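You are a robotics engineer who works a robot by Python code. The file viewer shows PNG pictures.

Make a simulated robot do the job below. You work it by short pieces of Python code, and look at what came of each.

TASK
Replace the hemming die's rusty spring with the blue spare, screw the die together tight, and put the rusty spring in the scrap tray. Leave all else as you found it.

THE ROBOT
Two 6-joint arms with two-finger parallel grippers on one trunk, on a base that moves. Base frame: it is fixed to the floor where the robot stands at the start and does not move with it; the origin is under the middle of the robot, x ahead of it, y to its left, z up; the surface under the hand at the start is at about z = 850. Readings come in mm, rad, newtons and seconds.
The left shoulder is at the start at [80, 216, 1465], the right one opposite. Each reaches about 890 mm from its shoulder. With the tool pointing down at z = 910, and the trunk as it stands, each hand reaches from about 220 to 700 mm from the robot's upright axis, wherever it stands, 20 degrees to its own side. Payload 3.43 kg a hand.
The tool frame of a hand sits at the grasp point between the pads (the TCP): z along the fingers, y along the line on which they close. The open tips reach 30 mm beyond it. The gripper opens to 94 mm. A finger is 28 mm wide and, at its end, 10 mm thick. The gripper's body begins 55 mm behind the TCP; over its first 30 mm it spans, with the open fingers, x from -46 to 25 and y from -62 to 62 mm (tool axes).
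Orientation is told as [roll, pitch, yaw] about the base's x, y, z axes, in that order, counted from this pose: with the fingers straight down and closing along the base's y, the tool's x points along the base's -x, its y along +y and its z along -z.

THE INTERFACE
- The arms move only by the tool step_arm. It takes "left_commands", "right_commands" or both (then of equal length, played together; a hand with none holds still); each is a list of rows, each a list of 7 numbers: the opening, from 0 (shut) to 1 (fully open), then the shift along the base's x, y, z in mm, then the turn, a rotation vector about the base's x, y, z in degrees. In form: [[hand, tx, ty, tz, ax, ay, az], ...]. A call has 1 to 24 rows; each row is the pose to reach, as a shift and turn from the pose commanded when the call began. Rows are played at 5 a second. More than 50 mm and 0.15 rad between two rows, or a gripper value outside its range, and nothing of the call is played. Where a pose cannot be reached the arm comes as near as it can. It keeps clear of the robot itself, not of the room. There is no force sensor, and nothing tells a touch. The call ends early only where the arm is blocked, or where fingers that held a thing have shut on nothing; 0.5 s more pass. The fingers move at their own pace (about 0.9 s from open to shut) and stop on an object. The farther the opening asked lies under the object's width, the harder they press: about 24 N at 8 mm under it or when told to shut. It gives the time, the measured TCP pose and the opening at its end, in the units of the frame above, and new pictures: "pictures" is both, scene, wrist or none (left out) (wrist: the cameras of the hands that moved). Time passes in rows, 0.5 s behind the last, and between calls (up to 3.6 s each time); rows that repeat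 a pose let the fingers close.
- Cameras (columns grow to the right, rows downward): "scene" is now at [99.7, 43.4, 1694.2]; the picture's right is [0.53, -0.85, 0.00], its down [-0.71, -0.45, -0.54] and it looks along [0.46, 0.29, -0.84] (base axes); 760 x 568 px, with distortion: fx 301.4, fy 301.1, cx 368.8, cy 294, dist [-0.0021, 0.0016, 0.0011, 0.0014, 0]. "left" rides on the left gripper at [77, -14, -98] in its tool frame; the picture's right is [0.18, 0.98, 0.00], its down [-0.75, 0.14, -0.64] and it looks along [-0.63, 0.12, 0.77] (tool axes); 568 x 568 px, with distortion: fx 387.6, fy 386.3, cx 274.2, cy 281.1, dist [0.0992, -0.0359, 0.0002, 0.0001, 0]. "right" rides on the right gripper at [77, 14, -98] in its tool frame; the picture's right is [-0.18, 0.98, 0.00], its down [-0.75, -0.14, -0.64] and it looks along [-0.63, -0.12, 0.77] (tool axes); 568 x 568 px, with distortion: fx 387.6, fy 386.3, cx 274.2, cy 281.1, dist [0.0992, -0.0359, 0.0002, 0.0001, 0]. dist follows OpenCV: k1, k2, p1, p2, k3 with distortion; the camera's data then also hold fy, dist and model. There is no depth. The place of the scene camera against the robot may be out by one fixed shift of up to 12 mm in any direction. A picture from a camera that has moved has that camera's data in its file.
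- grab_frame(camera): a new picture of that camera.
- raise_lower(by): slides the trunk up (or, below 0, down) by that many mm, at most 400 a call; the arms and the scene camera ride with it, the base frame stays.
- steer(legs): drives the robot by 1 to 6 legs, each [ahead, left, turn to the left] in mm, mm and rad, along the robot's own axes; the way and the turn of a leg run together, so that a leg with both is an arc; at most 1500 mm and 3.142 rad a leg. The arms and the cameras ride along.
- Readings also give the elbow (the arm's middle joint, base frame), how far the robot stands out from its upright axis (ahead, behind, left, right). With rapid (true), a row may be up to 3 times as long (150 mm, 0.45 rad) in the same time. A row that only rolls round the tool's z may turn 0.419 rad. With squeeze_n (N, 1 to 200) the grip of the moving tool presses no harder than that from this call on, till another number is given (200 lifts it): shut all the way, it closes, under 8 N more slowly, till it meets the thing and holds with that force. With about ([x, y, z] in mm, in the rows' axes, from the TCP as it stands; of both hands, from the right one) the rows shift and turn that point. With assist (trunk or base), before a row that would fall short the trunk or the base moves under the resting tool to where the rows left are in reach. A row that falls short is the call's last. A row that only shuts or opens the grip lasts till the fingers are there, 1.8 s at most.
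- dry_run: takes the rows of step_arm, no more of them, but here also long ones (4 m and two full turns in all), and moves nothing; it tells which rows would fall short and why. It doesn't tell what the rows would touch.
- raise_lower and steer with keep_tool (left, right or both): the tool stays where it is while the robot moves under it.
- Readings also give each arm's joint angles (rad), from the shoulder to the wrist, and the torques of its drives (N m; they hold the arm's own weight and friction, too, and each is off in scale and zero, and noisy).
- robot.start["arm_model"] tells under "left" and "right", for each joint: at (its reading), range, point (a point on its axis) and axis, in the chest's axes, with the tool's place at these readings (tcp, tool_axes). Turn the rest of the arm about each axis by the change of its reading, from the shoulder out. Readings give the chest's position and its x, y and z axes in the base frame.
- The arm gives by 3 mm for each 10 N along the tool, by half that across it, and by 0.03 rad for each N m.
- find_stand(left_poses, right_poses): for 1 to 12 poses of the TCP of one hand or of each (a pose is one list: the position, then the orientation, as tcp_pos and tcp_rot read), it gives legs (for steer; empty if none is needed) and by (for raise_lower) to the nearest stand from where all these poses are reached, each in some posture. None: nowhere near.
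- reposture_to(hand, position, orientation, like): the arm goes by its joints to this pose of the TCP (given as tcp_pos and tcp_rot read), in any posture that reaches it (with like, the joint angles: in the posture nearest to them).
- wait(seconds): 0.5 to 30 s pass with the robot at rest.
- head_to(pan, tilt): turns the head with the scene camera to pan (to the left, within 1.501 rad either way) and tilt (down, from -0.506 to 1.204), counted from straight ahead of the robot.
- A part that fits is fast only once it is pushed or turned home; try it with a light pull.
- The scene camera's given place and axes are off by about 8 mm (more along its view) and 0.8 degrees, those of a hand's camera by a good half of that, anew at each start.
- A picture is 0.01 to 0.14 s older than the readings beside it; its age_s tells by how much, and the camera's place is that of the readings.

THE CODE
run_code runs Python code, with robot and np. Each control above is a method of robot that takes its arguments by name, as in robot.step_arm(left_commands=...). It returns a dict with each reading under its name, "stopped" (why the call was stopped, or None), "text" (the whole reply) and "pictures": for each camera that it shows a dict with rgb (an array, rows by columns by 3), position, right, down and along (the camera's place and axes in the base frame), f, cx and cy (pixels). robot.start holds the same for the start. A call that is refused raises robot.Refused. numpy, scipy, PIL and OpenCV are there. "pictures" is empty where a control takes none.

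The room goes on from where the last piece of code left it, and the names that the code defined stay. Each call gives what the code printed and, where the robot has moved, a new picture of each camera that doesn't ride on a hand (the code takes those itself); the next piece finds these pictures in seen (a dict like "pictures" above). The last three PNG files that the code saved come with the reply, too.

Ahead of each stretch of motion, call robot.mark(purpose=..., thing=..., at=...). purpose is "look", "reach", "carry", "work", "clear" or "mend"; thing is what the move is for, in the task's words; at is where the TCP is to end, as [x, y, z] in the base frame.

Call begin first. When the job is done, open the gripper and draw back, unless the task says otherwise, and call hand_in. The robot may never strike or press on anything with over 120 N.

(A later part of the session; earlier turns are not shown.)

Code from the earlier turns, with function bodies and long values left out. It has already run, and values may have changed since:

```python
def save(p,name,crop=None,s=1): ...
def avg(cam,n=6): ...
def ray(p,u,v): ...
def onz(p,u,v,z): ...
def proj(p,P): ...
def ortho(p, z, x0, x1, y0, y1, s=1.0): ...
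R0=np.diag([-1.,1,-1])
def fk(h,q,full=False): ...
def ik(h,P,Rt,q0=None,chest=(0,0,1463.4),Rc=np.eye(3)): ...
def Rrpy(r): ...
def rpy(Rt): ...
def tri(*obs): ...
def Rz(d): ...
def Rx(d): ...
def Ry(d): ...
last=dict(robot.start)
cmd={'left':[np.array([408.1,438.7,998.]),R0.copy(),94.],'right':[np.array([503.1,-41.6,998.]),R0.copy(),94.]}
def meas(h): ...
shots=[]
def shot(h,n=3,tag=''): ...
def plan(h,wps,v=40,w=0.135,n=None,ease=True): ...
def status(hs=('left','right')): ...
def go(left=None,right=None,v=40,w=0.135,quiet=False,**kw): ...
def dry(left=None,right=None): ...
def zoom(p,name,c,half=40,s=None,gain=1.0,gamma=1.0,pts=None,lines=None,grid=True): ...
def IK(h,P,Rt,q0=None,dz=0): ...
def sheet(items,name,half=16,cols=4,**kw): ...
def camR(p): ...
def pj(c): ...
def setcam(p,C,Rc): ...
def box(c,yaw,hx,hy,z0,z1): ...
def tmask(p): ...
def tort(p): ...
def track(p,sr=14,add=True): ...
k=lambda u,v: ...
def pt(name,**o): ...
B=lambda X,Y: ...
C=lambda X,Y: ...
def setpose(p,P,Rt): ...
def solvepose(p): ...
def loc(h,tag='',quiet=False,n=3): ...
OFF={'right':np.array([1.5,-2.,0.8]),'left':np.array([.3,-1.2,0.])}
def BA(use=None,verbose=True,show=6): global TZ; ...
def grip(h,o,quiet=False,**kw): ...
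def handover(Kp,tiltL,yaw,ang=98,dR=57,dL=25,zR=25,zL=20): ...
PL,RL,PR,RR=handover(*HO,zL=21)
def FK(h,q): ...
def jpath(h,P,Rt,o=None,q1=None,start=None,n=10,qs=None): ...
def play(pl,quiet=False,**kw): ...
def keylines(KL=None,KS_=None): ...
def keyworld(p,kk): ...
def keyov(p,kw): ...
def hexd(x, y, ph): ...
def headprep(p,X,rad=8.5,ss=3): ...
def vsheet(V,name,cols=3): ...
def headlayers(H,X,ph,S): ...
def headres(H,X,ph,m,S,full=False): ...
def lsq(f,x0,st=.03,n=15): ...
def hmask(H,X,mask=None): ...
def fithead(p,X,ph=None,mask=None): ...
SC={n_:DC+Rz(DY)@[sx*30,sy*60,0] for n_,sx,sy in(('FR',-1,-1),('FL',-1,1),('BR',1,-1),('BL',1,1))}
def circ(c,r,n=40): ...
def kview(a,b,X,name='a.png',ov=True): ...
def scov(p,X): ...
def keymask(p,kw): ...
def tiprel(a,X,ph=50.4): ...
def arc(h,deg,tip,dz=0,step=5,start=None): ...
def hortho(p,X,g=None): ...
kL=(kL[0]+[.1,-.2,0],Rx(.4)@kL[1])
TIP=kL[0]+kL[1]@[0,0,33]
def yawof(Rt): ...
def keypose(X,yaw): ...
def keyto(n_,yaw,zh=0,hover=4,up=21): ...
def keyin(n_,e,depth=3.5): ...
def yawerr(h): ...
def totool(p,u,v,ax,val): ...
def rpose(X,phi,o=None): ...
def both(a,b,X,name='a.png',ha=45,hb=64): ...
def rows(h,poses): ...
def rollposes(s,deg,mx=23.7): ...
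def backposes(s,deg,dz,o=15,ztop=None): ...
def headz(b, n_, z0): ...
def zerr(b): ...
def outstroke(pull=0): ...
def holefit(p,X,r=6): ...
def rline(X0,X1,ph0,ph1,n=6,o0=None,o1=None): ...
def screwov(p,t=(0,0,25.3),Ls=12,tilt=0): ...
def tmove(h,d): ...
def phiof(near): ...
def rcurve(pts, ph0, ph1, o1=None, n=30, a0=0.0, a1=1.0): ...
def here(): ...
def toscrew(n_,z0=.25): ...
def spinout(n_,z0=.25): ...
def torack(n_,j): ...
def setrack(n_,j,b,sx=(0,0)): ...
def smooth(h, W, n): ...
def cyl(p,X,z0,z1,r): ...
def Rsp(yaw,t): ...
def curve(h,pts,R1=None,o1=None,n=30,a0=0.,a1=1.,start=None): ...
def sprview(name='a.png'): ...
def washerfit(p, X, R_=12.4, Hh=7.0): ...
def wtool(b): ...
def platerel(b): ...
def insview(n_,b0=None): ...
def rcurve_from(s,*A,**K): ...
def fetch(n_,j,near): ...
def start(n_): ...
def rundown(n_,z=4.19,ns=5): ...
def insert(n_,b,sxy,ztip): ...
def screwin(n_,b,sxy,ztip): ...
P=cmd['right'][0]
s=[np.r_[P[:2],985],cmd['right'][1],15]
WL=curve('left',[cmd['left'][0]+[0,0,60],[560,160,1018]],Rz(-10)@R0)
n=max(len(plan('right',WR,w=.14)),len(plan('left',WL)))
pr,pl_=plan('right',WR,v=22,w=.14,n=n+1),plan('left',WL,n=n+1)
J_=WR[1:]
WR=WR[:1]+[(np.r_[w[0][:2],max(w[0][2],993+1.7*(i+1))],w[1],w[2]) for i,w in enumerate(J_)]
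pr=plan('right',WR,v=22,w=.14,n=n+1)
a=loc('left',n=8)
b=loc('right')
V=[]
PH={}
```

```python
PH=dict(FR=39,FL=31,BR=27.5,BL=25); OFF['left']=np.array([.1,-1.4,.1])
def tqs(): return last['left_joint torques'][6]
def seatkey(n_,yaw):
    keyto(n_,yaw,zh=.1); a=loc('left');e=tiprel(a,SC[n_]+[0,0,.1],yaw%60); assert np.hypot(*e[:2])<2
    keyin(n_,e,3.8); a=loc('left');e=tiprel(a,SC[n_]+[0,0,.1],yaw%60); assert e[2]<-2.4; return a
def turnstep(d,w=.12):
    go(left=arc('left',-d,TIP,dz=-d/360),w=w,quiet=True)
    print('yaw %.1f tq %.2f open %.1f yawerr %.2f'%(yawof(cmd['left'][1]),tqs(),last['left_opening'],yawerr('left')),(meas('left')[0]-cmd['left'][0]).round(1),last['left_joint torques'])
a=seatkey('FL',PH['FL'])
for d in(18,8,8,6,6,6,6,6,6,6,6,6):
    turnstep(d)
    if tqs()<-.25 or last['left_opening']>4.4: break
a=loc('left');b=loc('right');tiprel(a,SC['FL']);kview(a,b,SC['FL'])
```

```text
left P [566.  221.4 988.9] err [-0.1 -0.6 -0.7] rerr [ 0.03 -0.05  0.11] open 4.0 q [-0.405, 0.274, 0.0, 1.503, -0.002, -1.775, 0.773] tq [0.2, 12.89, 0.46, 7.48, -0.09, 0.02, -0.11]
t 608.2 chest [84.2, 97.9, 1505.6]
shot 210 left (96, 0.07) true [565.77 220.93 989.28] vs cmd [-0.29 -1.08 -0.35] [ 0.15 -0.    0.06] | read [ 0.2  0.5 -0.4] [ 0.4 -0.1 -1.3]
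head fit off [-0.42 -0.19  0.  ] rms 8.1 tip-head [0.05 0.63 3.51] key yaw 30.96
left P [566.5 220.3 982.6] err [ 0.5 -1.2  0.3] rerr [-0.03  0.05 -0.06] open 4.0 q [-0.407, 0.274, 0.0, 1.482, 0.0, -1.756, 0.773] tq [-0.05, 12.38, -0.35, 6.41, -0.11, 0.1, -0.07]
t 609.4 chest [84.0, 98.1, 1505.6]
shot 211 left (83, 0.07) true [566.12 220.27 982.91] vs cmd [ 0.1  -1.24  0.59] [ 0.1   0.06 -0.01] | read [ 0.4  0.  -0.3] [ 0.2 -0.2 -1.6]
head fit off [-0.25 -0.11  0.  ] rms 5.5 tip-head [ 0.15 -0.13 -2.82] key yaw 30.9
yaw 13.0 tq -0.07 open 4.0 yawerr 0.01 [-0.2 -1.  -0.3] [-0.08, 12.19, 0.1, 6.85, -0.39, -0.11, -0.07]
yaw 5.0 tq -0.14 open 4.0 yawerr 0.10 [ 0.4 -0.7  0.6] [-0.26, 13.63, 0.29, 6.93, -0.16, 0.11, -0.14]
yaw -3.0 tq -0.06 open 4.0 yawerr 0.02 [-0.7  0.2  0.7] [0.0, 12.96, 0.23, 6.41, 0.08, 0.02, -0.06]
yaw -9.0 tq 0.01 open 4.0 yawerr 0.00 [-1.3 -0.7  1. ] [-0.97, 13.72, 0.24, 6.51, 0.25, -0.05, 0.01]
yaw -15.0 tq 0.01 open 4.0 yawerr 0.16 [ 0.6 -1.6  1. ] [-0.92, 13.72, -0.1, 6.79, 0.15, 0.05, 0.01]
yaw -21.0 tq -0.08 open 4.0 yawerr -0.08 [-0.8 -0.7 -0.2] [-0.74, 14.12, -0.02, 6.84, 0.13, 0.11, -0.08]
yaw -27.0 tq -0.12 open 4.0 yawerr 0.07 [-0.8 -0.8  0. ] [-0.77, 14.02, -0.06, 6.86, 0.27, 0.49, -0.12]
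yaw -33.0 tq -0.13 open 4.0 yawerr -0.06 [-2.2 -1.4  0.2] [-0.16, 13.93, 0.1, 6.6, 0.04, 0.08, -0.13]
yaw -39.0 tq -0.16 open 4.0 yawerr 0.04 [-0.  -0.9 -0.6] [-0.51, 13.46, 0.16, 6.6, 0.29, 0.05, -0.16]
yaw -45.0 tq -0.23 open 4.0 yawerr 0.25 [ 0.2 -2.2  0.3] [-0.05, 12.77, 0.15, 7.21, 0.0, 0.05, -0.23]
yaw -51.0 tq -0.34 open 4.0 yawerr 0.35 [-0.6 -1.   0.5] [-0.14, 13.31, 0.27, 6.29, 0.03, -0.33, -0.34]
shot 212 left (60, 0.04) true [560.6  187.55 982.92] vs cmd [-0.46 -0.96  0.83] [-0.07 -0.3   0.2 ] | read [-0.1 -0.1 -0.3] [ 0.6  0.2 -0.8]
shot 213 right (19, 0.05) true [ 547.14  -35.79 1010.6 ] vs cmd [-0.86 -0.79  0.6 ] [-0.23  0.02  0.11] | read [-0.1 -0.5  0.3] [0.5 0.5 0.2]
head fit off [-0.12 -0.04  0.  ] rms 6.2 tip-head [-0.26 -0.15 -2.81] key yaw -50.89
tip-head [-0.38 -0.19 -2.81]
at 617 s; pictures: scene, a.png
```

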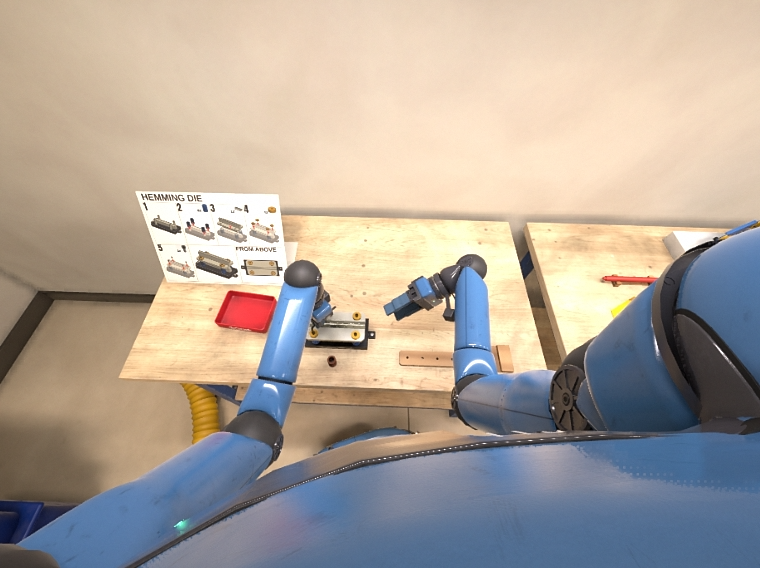

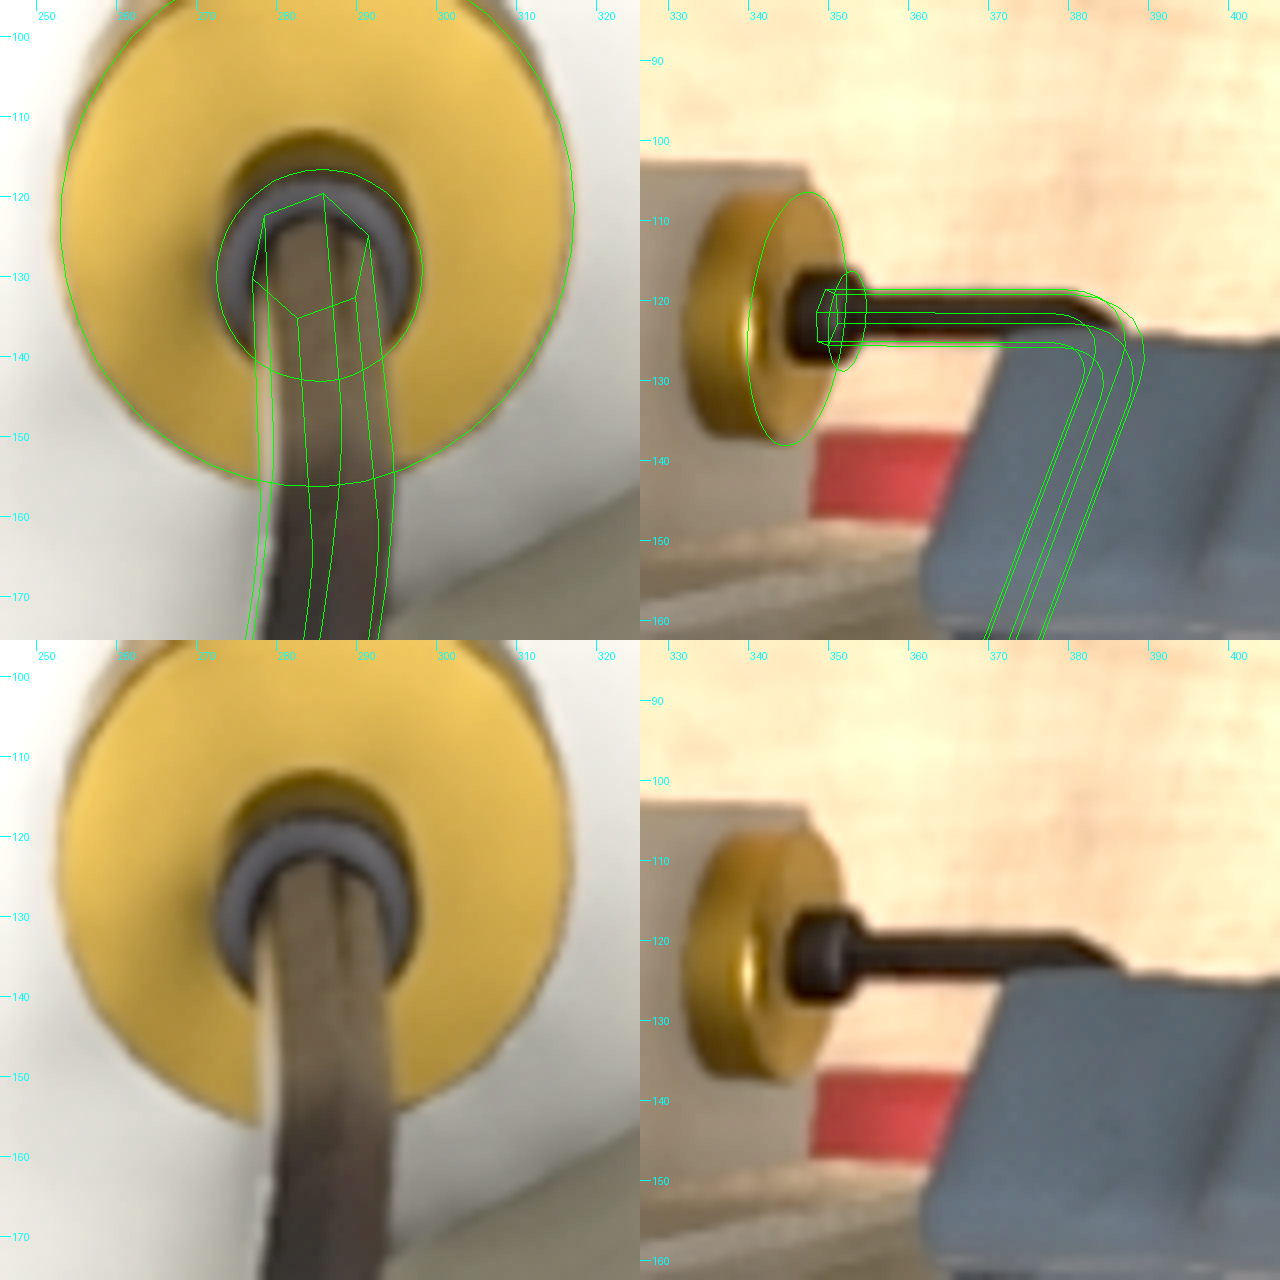

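```python
for d in(4,4,4,4,4,4):
    turnstep(d)
    if tqs()<-.5 or last['left_opening']>4.3: break
a=loc('left');b=loc('right');tiprel(a,SC['FL']);kview(a,b,SC['FL'])
```

```text
yaw -55.0 tq -0.42 open 4.0 yawerr 0.17 [-1.  -0.5  1. ] [-1.18, 12.82, -0.35, 6.69, 0.01, 0.0, -0.42]
yaw -59.0 tq -0.36 open 4.0 yawerr 0.39 [-0.9 -0.6  0.1] [-0.96, 13.06, 0.0, 6.67, 0.36, -0.27, -0.36]
yaw -63.0 tq -0.38 open 4.0 yawerr 0.49 [ 0.2 -1.3  0.1] [-1.86, 12.09, 0.31, 6.87, 0.25, -0.15, -0.38]
yaw -67.0 tq -0.50 open 4.1 yawerr 0.77 [-0.6 -0.8  0.6] [-2.1, 12.42, 0.09, 6.48, 0.29, -0.15, -0.5]
yaw -71.0 tq -0.53 open 4.1 yawerr 0.64 [-0.5 -1.1 -0.6] [-2.02, 13.26, 0.22, 6.76, 0.54, 0.17, -0.53]
shot 214 left (55, 0.03) true [553.44 183.13 982.46] vs cmd [-0.   -0.9   0.42] [-0.13 -0.26  0.71] | read [-0.5 -0.2 -1.1] [ 0.6 -0.3 -0.3]
shot 215 right (19, 0.05) true [ 546.76  -35.54 1010.97] vs cmd [-1.24 -0.54  0.97] [-0.23  0.04  0.09] | read [-0.2 -0.5  0.1] [-1.   0.6  0.3]
head fit off [-0.04 -0.14  0.  ] rms 6.9 tip-head [-0.14 -0.1  -3.26] key yaw -70.39
tip-head [-0.18 -0.24 -3.26]
at 619 s; pictures: scene, a.png
```

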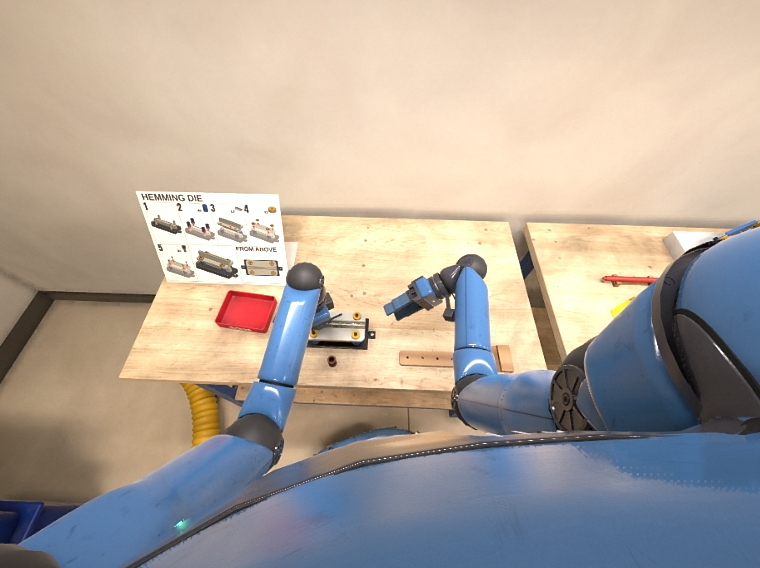

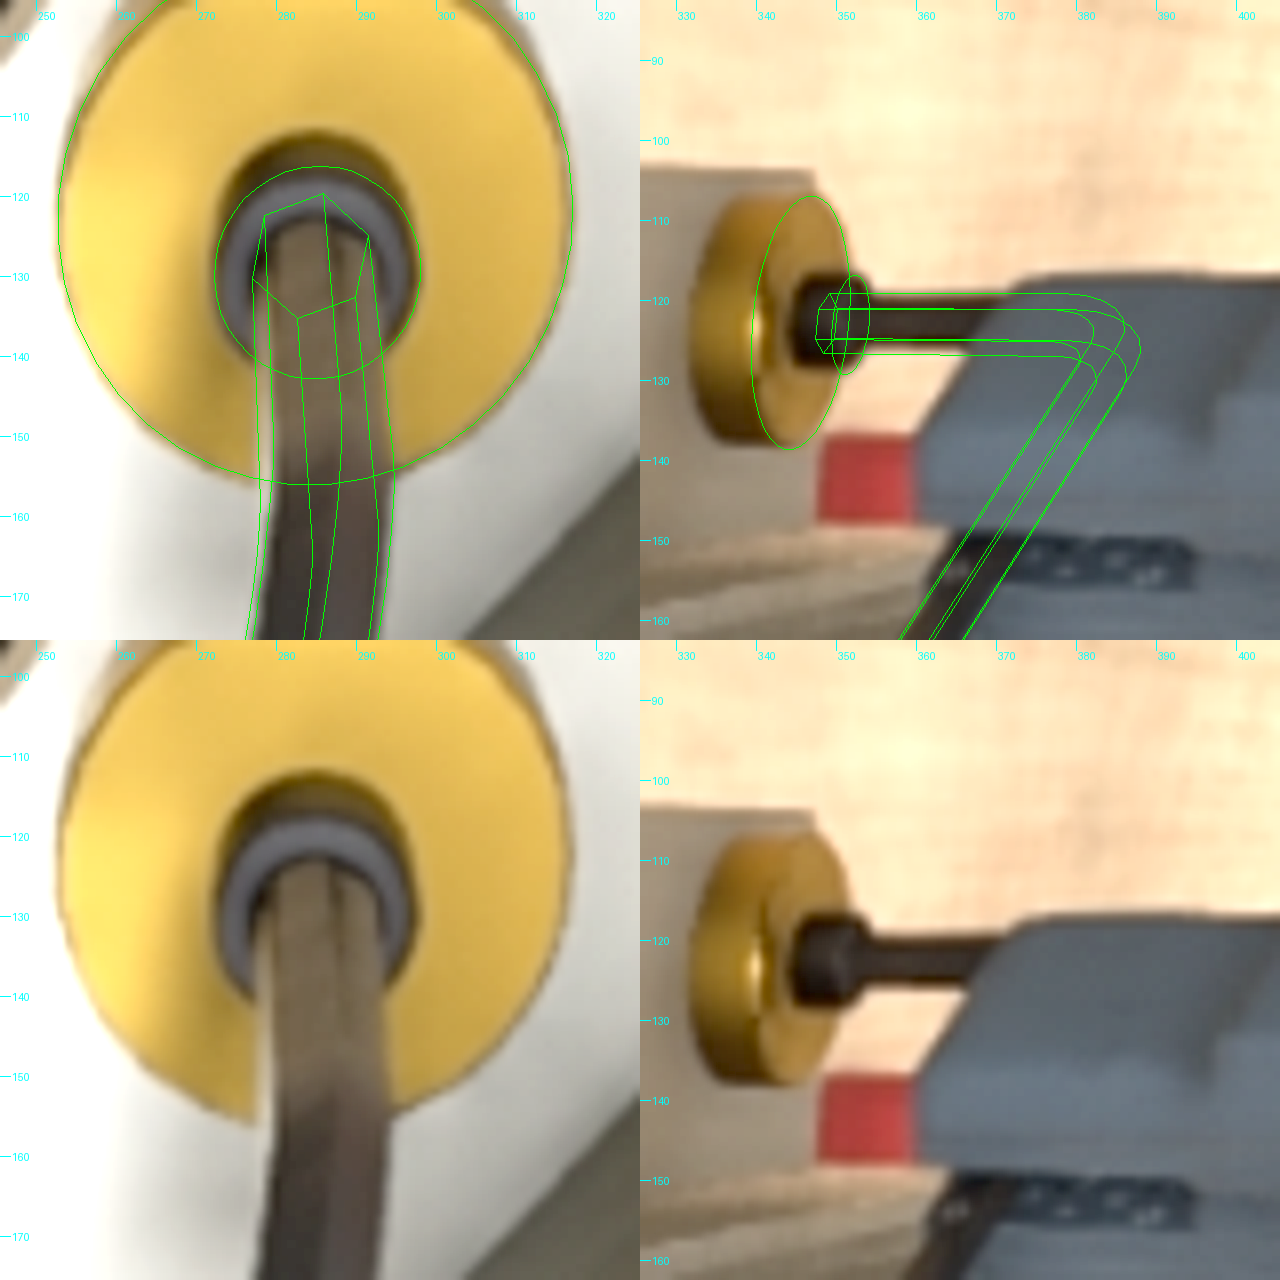

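```python
for d in(5,5,5,5,5,5,5,5,5,5):
    turnstep(d)
    if tqs()<-1.1 or last['left_opening']>4.9: break
a=loc('left');b=loc('right');tiprel(a,SC['FL']);kview(a,b,SC['FL']); zoom(a,'b.png',(282,180),80,s=6,gain=1.6,gamma=.7,lines=keyov(a,keyworld(a,kL)));
```

```text
yaw -76.0 tq -0.63 open 4.1 yawerr 0.66 [ 0.3 -1.1  0.5] [-2.22, 13.46, 0.07, 7.04, 0.3, 0.35, -0.63]
yaw -81.0 tq -0.66 open 4.1 yawerr 0.96 [0.7 0.  0.8] [-1.04, 13.17, 0.13, 7.1, 0.5, 0.17, -0.66]
yaw -86.0 tq -0.74 open 4.2 yawerr 0.92 [ 1.3 -1.4  0.9] [-2.01, 12.37, 0.12, 6.36, 0.5, -0.2, -0.74]
yaw -91.0 tq -0.70 open 4.8 yawerr 0.70 [-0.1  0.1  1.2] [-1.95, 11.59, 0.26, 6.21, 0.21, -0.41, -0.7]
yaw -96.0 tq -0.74 open 4.8 yawerr 1.23 [ 0.8  0.6 -0.5] [-1.89, 11.59, -0.1, 6.03, 0.57, -0.34, -0.74]
yaw -101.0 tq -0.82 open 5.8 yawerr 0.73 [ 2.4 -0.9  0.9] [-2.15, 9.67, -0.13, 6.34, 0.35, -0.8, -0.82]
shot 216 left (57, 0.04) true [542.19 181.83 982.71] vs cmd [ 1.85 -0.96  0.76] [-0.27 -0.08  0.85] | read [0.5 0.1 0.1] [0.5 0.4 0.3]
shot 217 right (21, 0.06) true [ 547.75  -35.88 1010.63] vs cmd [-0.25 -0.88  0.63] [-0.24  0.12  0.08] | read [-0.5 -0.1  0.8] [0.2 1.7 0.7]
head fit off [-0.03 -0.29  0.  ] rms 7.5 tip-head [ 1.45  0.03 -3.03] key yaw -100.25
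tip-head [ 1.42 -0.27 -3.03]
b.png u=201.5+X/6 v=99.5+Y/6
at 622 s; pictures: scene, a.png, b.png
```

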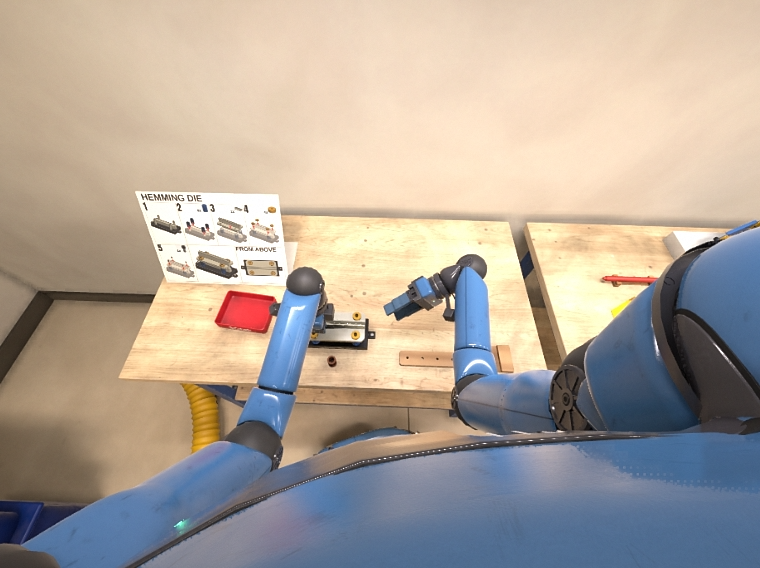

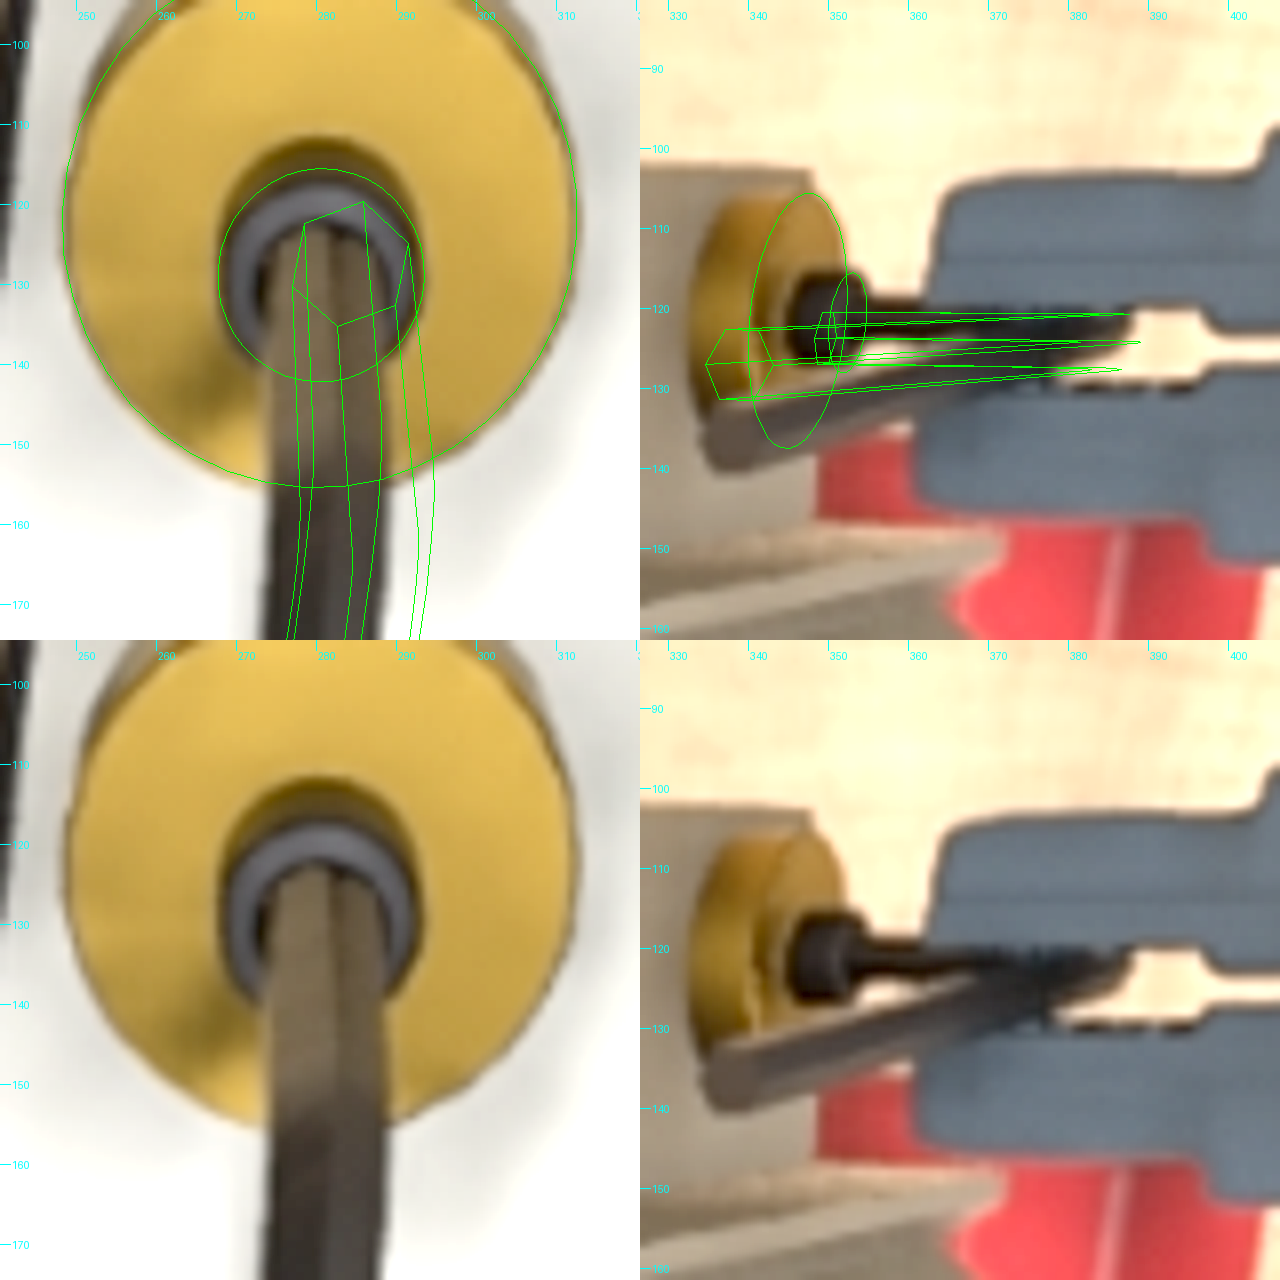

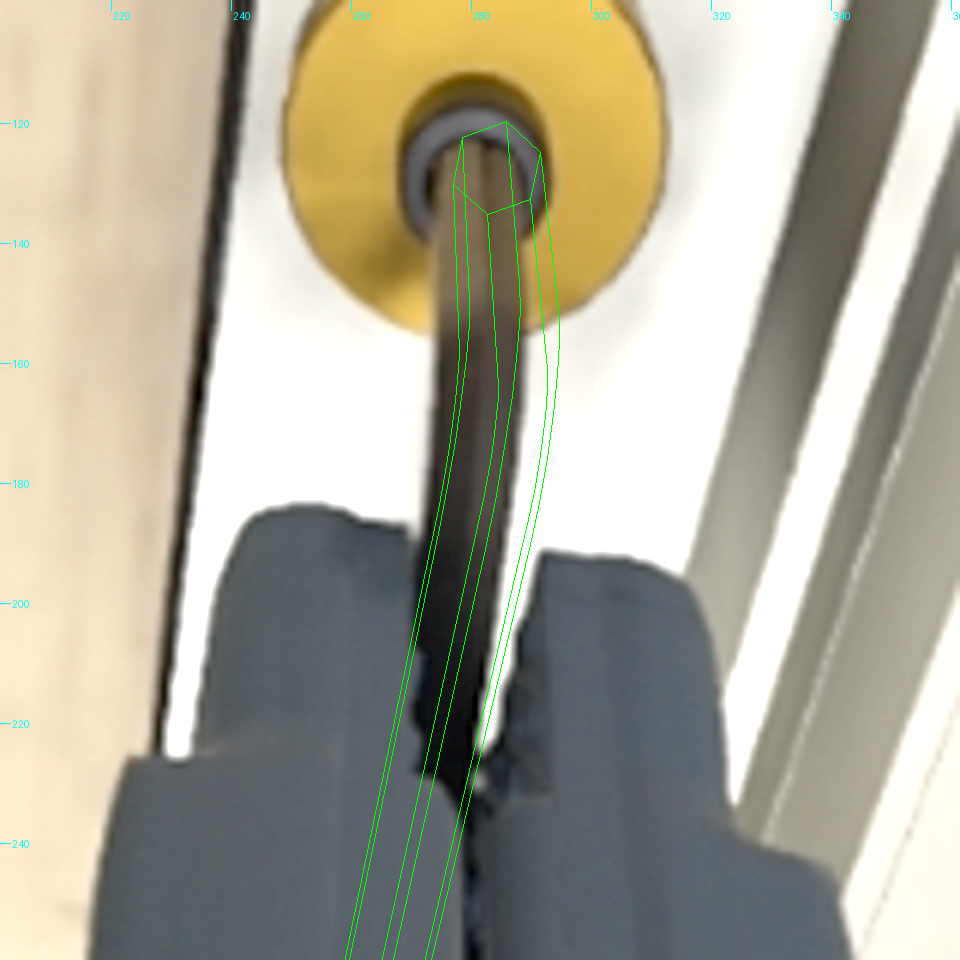

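```python
go(left=arc('left',8,TIP),w=.08)
assert last['left_opening']<4.4
keyto('BR',PH['BR']+60,zh=.1)
a=loc('left');b=loc('right');e=tiprel(a,SC['BR']+[0,0,.1],PH['BR']);kview(a,b,SC['BR'])
for n_ in('FL','FR'):
    f=fithead(a,SC[n_]); print(n_,(f['X']-SC[n_]).round(2),round(f['ph'],1),round(f['rms'],1))
```

```text
left P [541.9 182.2 982.2] err [-2.  -0.2  0.3] rerr [-0.21  0.3  -0.45] open 3.9 q [-0.501, 0.244, 0.0, 1.522, 0.005, -1.772, -1.306] tq [-0.8, 12.95, 0.01, 6.31, -0.15, 0.03, 0.01]
t 623.0 chest [84.0, 98.1, 1504.2]
left P [585.1 104.2 989.6] err [ 0.9 -1.3 -0. ] rerr [-0.01 -0.29  0.16] open 3.9 q [-0.621, 0.442, 0.0, 1.253, -0.003, -1.691, 1.976] tq [-0.53, 15.73, 0.27, 7.43, -0.02, 0.05, -0.06]
t 629.2 chest [84.5, 98.0, 1504.2]
shot 218 left (62, 0.06) true [584.26 104.44 990.06] vs cmd [ 0.09 -1.01  0.43] [ 0.15 -0.24  0.1 ] | read [ 0.8 -0.2 -0.5] [ 0.   0.5 -0.1]
shot 219 right (20, 0.04) true [ 547.36  -35.86 1010.41] vs cmd [-0.64 -0.86  0.41] [-0.16  0.07  0.1 ] | read [ 0.4 -0.3 -0. ] [0.5 0.3 0.1]
head fit off [-0.43 -0.04  0.  ] rms 7.1 tip-head [0.7  0.58 4.27] key yaw 87.5
tip-head [0.27 0.53 4.37]
FL [0.02 0.02 0.  ] 18.1 3.0
FR [-0.48 -0.07  0.  ] 40.6 9.7
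at 629 s; pictures: scene, a.png
```

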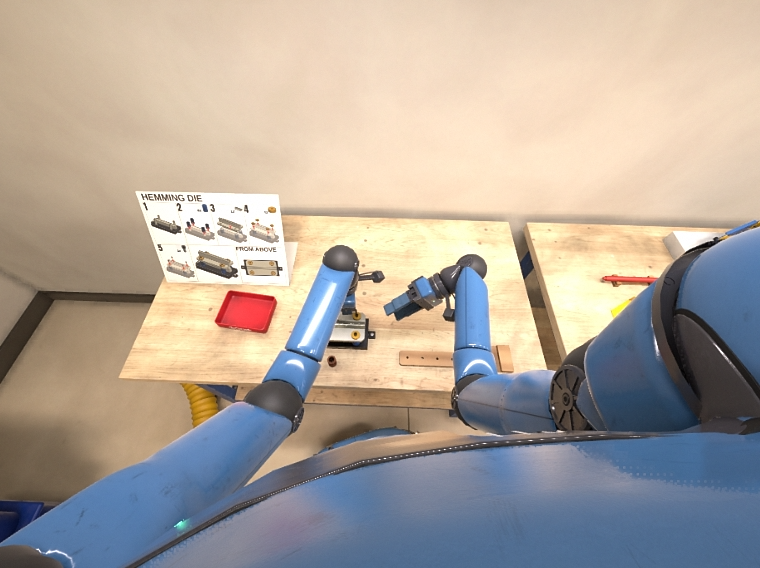

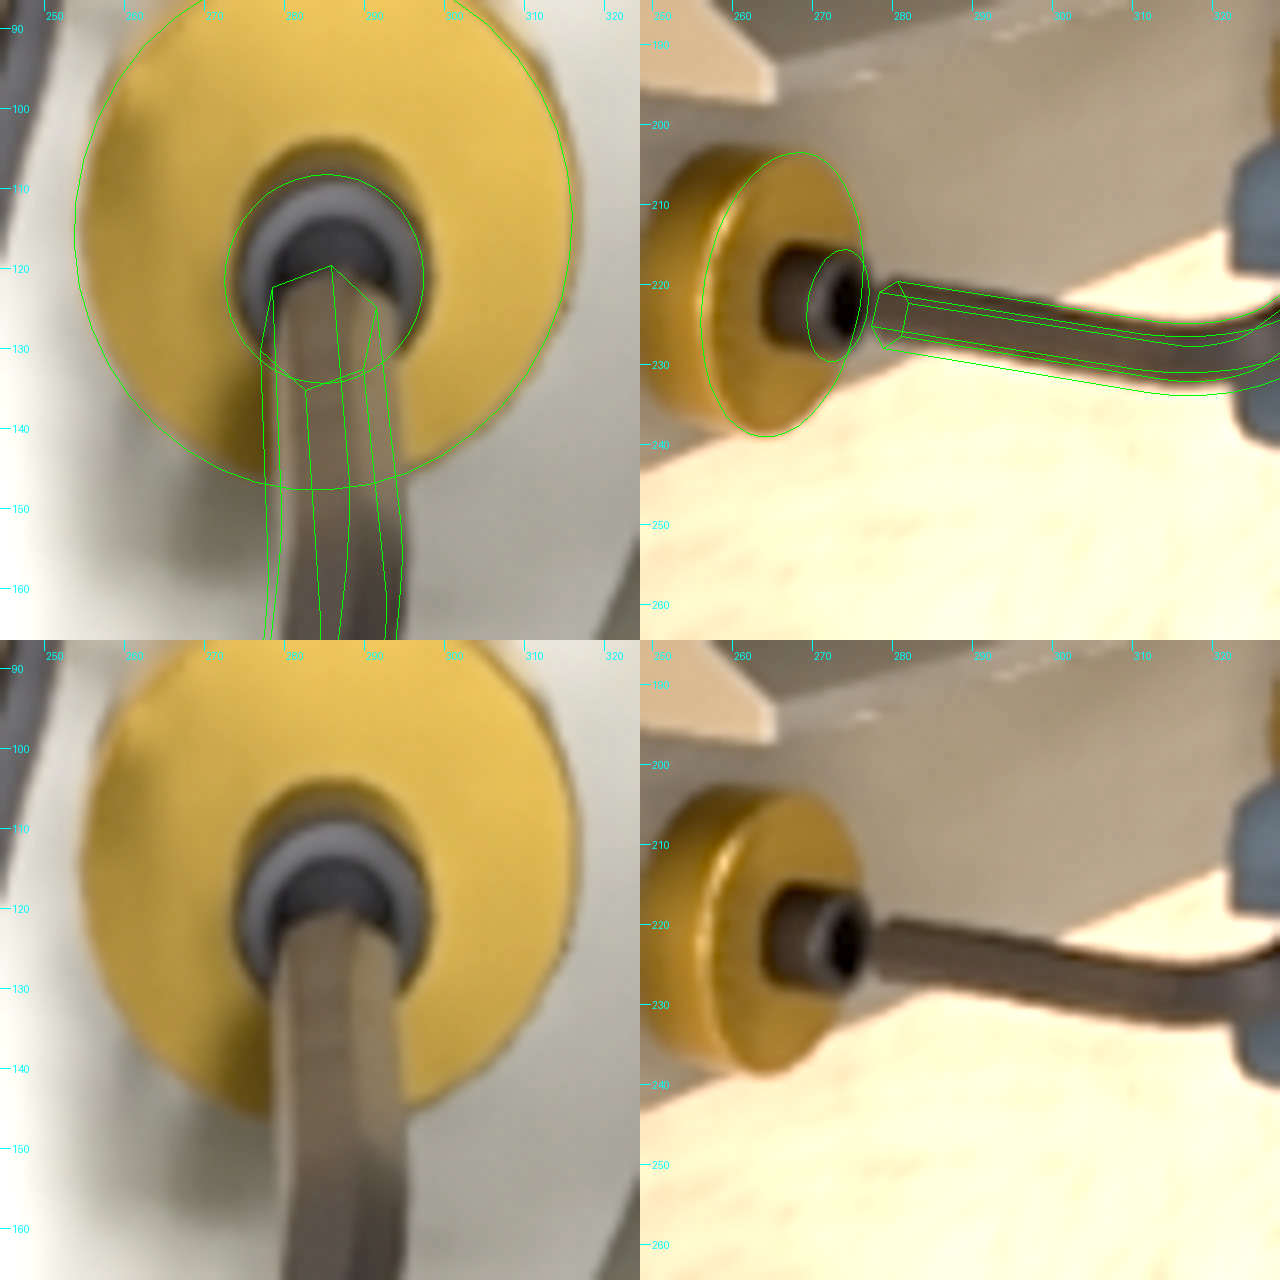

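```python
kL=(kL[0]+[-.1,.4,0],Rx(-.7)@kL[1]); TIP=kL[0]+kL[1]@[0,0,33]; print(TIP)
def tighten(n_,a):
    e=tiprel(a,SC[n_]+[0,0,.1],PH[n_]); assert np.hypot(*e[:2])<2
    keyin(n_,e,3.8); a=loc('left');e=tiprel(a,SC[n_]+[0,0,.1],PH[n_]); assert e[2]<-2.4
    turnstep(80,.135)
    for i in range(6):
        if tqs()<-.8 or last['left_opening']>4.7: break
        turnstep(float(np.clip((.76+tqs())/.0125,6,36)),.1)
    a=loc('left'); tiprel(a,SC[n_]); zoom(a,'b.png',(282,180),80,s=4,gain=1.6,gamma=.7,lines=keyov(a,keyworld(a,kL)))
    assert tqs()<-.6
    go(left=arc('left',3.5+2.3*(last['left_opening']-4),TIP),w=.08); assert last['left_opening']<4.4
tighten('BR',a)
keyto('BL',PH['BL']+60,zh=.1)
a=loc('left');b=loc('right');e=tiprel(a,SC['BL']+[0,0,.1],PH['BL']);kview(a,b,SC['BL'])
f=fithead(a,SC['FL']); print('FL',(f['X']-SC['FL']).round(2),round(f['ph'],1),round(f['rms'],1))
```

```text
[25.323  0.158 56.131]
head fit off [-0.41 -0.02  0.  ] rms 7.6 tip-head [-0.11  0.69  4.26] key yaw 87.5
left P [584.5 104.5 982.7] err [ 0.2 -0.4  1.1] rerr [-0.01 -0.17  0.05] open 3.9 q [-0.623, 0.443, 0.0, 1.225, -0.003, -1.665, 1.976] tq [-0.17, 15.52, -0.03, 6.22, 0.12, 0.17, -0.08]
t 630.2 chest [84.1, 98.2, 1504.3]
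shot 220 left (60, 0.06) true [584.38 103.72 982.88] vs cmd [ 0.13 -1.19  1.32] [ 0.1  -0.19  0.  ] | read [ 0.1  0.8 -0.2] [ 0.7  0.9 -0.5]
head fit off [-0.4  -0.05  0.  ] rms 5.8 tip-head [-0.09 -0.05 -2.89] key yaw 87.41
yaw 7.5 tq -0.26 open 3.9 yawerr 0.46 [ 1.9 -0.7  1.8] [-0.63, 16.43, 0.03, 6.79, 0.24, -0.28, -0.26]
yaw -28.5 tq -0.71 open 3.8 yawerr 1.34 [ 1.3 -0.7  1. ] [-2.76, 16.39, 0.02, 6.29, 0.57, 0.08, -0.71]
yaw -34.5 tq -0.70 open 3.9 yawerr 1.21 [2.4 0.8 0.6] [-3.31, 17.14, 0.0, 5.92, 0.8, 0.25, -0.7]
yaw -40.5 tq -0.81 open 4.9 yawerr 1.08 [ 1.9 -0.7  1.2] [-2.99, 16.88, -0.15, 5.85, 1.06, 0.07, -0.81]
shot 221 left (131, 0.04) true [603.72  63.53 982.56] vs cmd [1.57 0.49 1.35] [-0.03 -0.29  1.14] | read [ 0.3 -1.2 -0.2] [ 0.6 -0.4  0.5]
head fit off [-0.09 -0.09  0.  ] rms 9.5 tip-head [ 0.81  1.15 -3.17] key yaw -39.46
b.png u=201.5+X/4 v=99.5+Y/4
left P [604.4  62.4 982.3] err [ 0.7 -2.6  1.1] rerr [ 0.22 -0.29 -0.42] open 3.7 q [-0.675, 0.569, 0.0, 1.018, -0.007, -1.585, -0.117] tq [-1.36, 16.81, 0.2, 5.78, 0.31, -0.05, 0.01]
t 636.8 chest [84.6, 98.5, 1504.0]
left P [607.1 222.6 989. ] err [ 1.  -1.  -0.6] rerr [-0.05  0.06  0.08] open 3.7 q [-0.382, 0.393, 0.0, 1.328, 0.0, -1.723, 1.693] tq [-0.39, 14.77, 0.03, 7.1, -0.02, -0.09, -0.08]
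t 640.9 chest [84.5, 98.5, 1504.4]
shot 222 left (38, 0.07) true [606.7  222.6  989.78] vs cmd [ 0.59 -0.95  0.15] [0.08 0.21 0.04] | read [ 0.4  0.  -0.8] [ 1.5  1.1 -1. ]
shot 223 right (21, 0.05) true [ 547.37  -35.78 1010.56] vs cmd [-0.63 -0.78  0.56] [-0.16  0.09  0.09] | read [-0.6 -0.7  0.3] [ 0.6  0.3 -0.1]
head fit off [-0.4   0.14  0.  ] rms 7.9 tip-head [0.7  0.39 4.02] key yaw 84.95
tip-head [0.3  0.52 4.12]
FL [-0.42  0.06  0.  ] 34.0 10.3
at 641 s; pictures: scene, b.png, a.png
```

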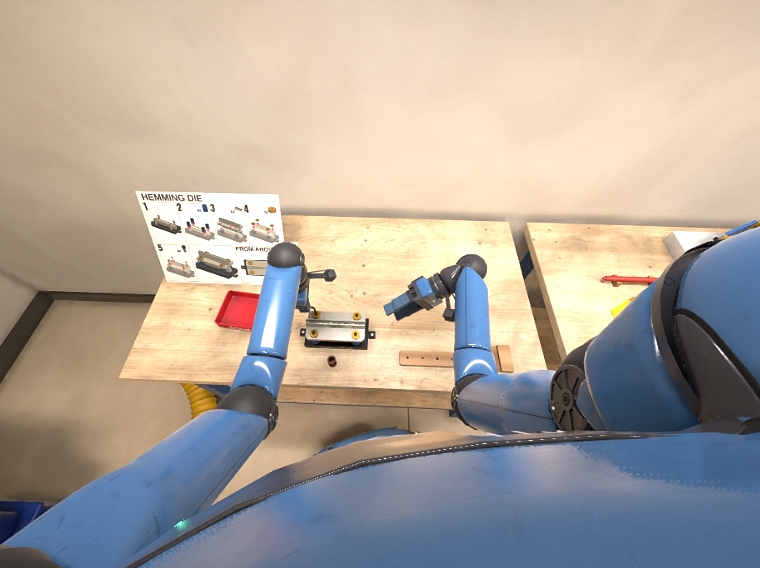

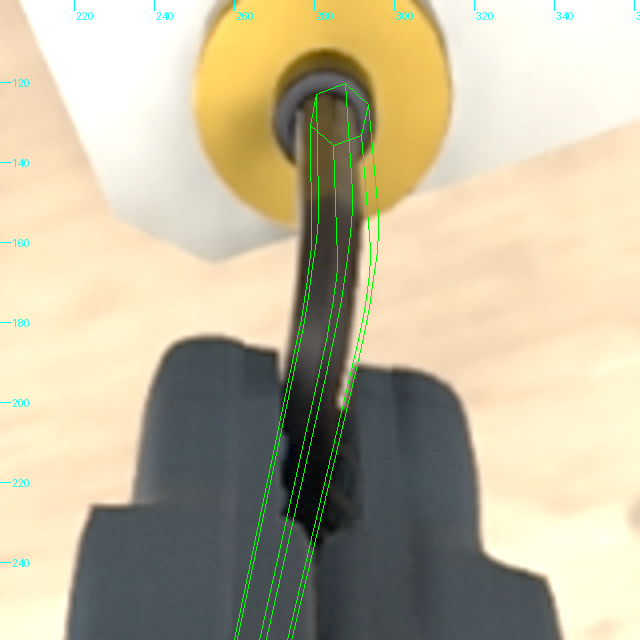

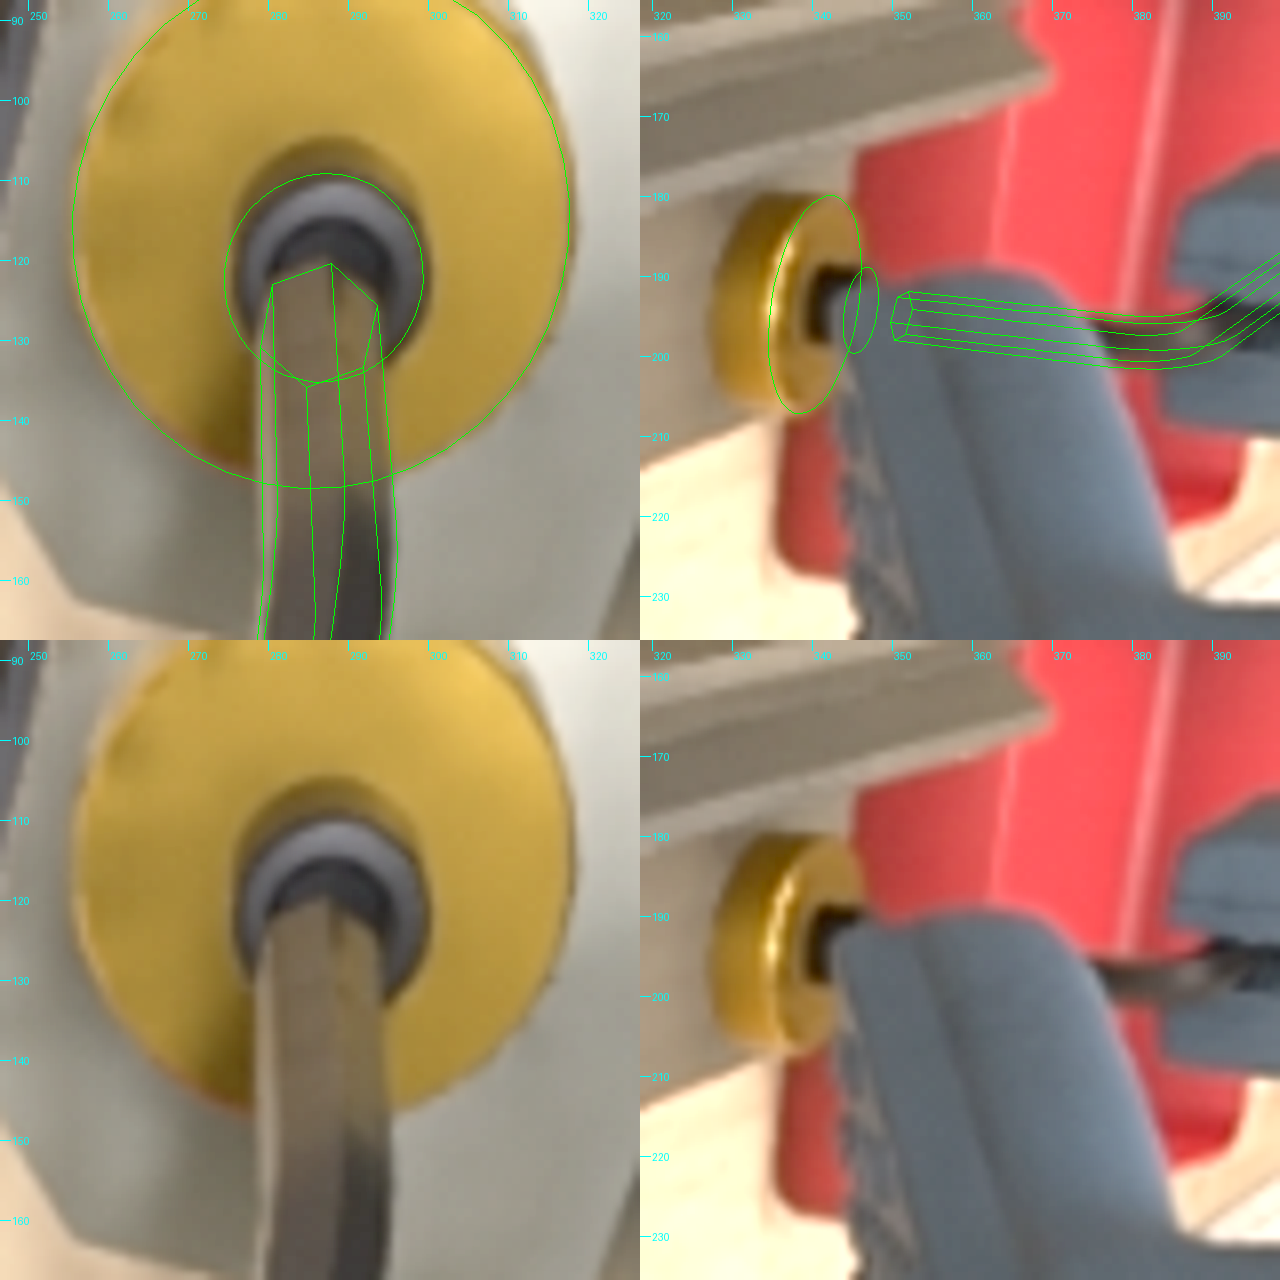

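```python
kL=(kL[0]+[.1,-.1,0],Rx(.1)@kL[1]); TIP=kL[0]+kL[1]@[0,0,33]
def tighten(n_,a):
    e=tiprel(a,SC[n_]+[0,0,.1],PH[n_]); assert np.hypot(*e[:2])<2
    keyin(n_,e,3.6); a=loc('left');e=tiprel(a,SC[n_]+[0,0,.1],PH[n_]); assert e[2]<-2.4
    turnstep(90,.135)
    for i in range(6):
        if tqs()<-.8 or last['left_opening']>4.6: break
        turnstep(float(np.clip((.8+tqs())/.0115,6,38)),.1)
    a=loc('left'); tiprel(a,SC[n_]); zoom(a,'b.png',(282,180),80,s=4,gain=1.6,gamma=.7,lines=keyov(a,keyworld(a,kL)))
    assert tqs()<-.6
    go(left=arc('left',3.5+2.1*max(0,last['left_opening']-4),TIP),w=.08); assert last['left_opening']<4.4
tighten('BL',a)
PH['FR']=39.8; keyto('FR',PH['FR']+60,zh=.1)
a=loc('left');b=loc('right');e=tiprel(a,SC['FR']+[0,0,.1],PH['FR']);kview(a,b,SC['FR'])
for n_ in('BR','BL'): f=fithead(a,SC[n_]); print(n_,(f['X']-SC[n_]).round(2),round(f['ph'],1),round(f['rms'],1))
```

```text
head fit off [-0.39  0.15  0.  ] rms 8.1 tip-head [0.84 0.26 4.02] key yaw 84.95
left P [607.  222.3 982.6] err [ 1.6 -1.   0.6] rerr [-0.06 -0.05  0.03] open 3.7 q [-0.384, 0.386, 0.0, 1.316, 0.0, -1.702, 1.693] tq [-0.18, 14.43, 0.08, 6.44, -0.05, -0.33, -0.09]
t 642.1 chest [84.7, 98.5, 1504.4]
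shot 224 left (36, 0.09) true [605.4  222.16 982.96] vs cmd [-0.05 -1.19  0.95] [ 0.01  0.06 -0.02] | read [ 1.6  0.1 -0.4] [ 1.9  0.  -0.7]
head fit off [-0.42 -0.16  0.  ] rms 5.4 tip-head [-0.32  0.06 -2.77] key yaw 84.88
yaw -5.0 tq -0.39 open 3.7 yawerr 0.53 [1.1 0.2 0.9] [-0.84, 16.5, -0.31, 6.36, 0.26, -0.1, -0.39]
yaw -40.7 tq -0.74 open 5.2 yawerr 1.40 [ 1.8 -0.8  1.4] [-3.12, 14.81, -0.48, 6.03, 0.82, -0.4, -0.74]
shot 225 left (91, 0.05) true [623.82 181.99 982.77] vs cmd [1.3  0.53 1.11] [ 0.01 -0.35  1.5 ] | read [ 0.5 -1.3  0.3] [ 0.4  0.4 -1.6]
head fit off [-0.09  0.03  0.  ] rms 7.7 tip-head [ 0.68  1.08 -2.98] key yaw -39.25
b.png u=201.5+X/4 v=99.5+Y/4
left P [625.2 182.8 983.1] err [ 1.  -0.8  1.4] rerr [ 0.19 -0.13  0.08] open 4.1 q [-0.452, 0.475, 0.0, 1.178, -0.003, -1.649, -0.326] tq [-1.54, 15.13, 0.4, 6.56, 0.2, -0.44, 0.0]
t 647.6 chest [84.6, 97.7, 1505.1]
left P [519.  113.  989.8] err [-1.2 -2.1  0.2] rerr [0.15 0.14 0.07] open 4.1 q [-0.667, 0.262, 0.0, 1.522, -0.003, -1.787, 2.232] tq [-0.52, 12.88, 0.11, 7.21, -0.04, 0.01, -0.02]
t 651.8 chest [84.2, 97.9, 1505.1]
shot 226 left (0, None) true [519.77 113.31 989.91] vs cmd [-0.45 -1.79  0.28] [0.17 0.16 0.02] | read [-0.8 -0.3 -0.1] [0.8 0.3 0.1]
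shot 227 right (20, 0.05) true [ 547.12  -35.74 1010.52] vs cmd [-0.88 -0.74  0.52] [-0.19  0.03  0.1 ] | read [ 0.2 -0.6  0.3] [0.6 0.2 0.1]
head fit off [-0.07 -0.53  0.  ] rms 8.9 tip-head [-0.63  0.3   4.1 ] key yaw 99.73
tip-head [-0.69 -0.22  4.2 ]
BR [-0.15 -0.39  0.  ] 31.4 14.8
BL [-0.35 -0.45  0.  ] 33.8 11.0
at 652 s; pictures: scene, b.png, a.png
```

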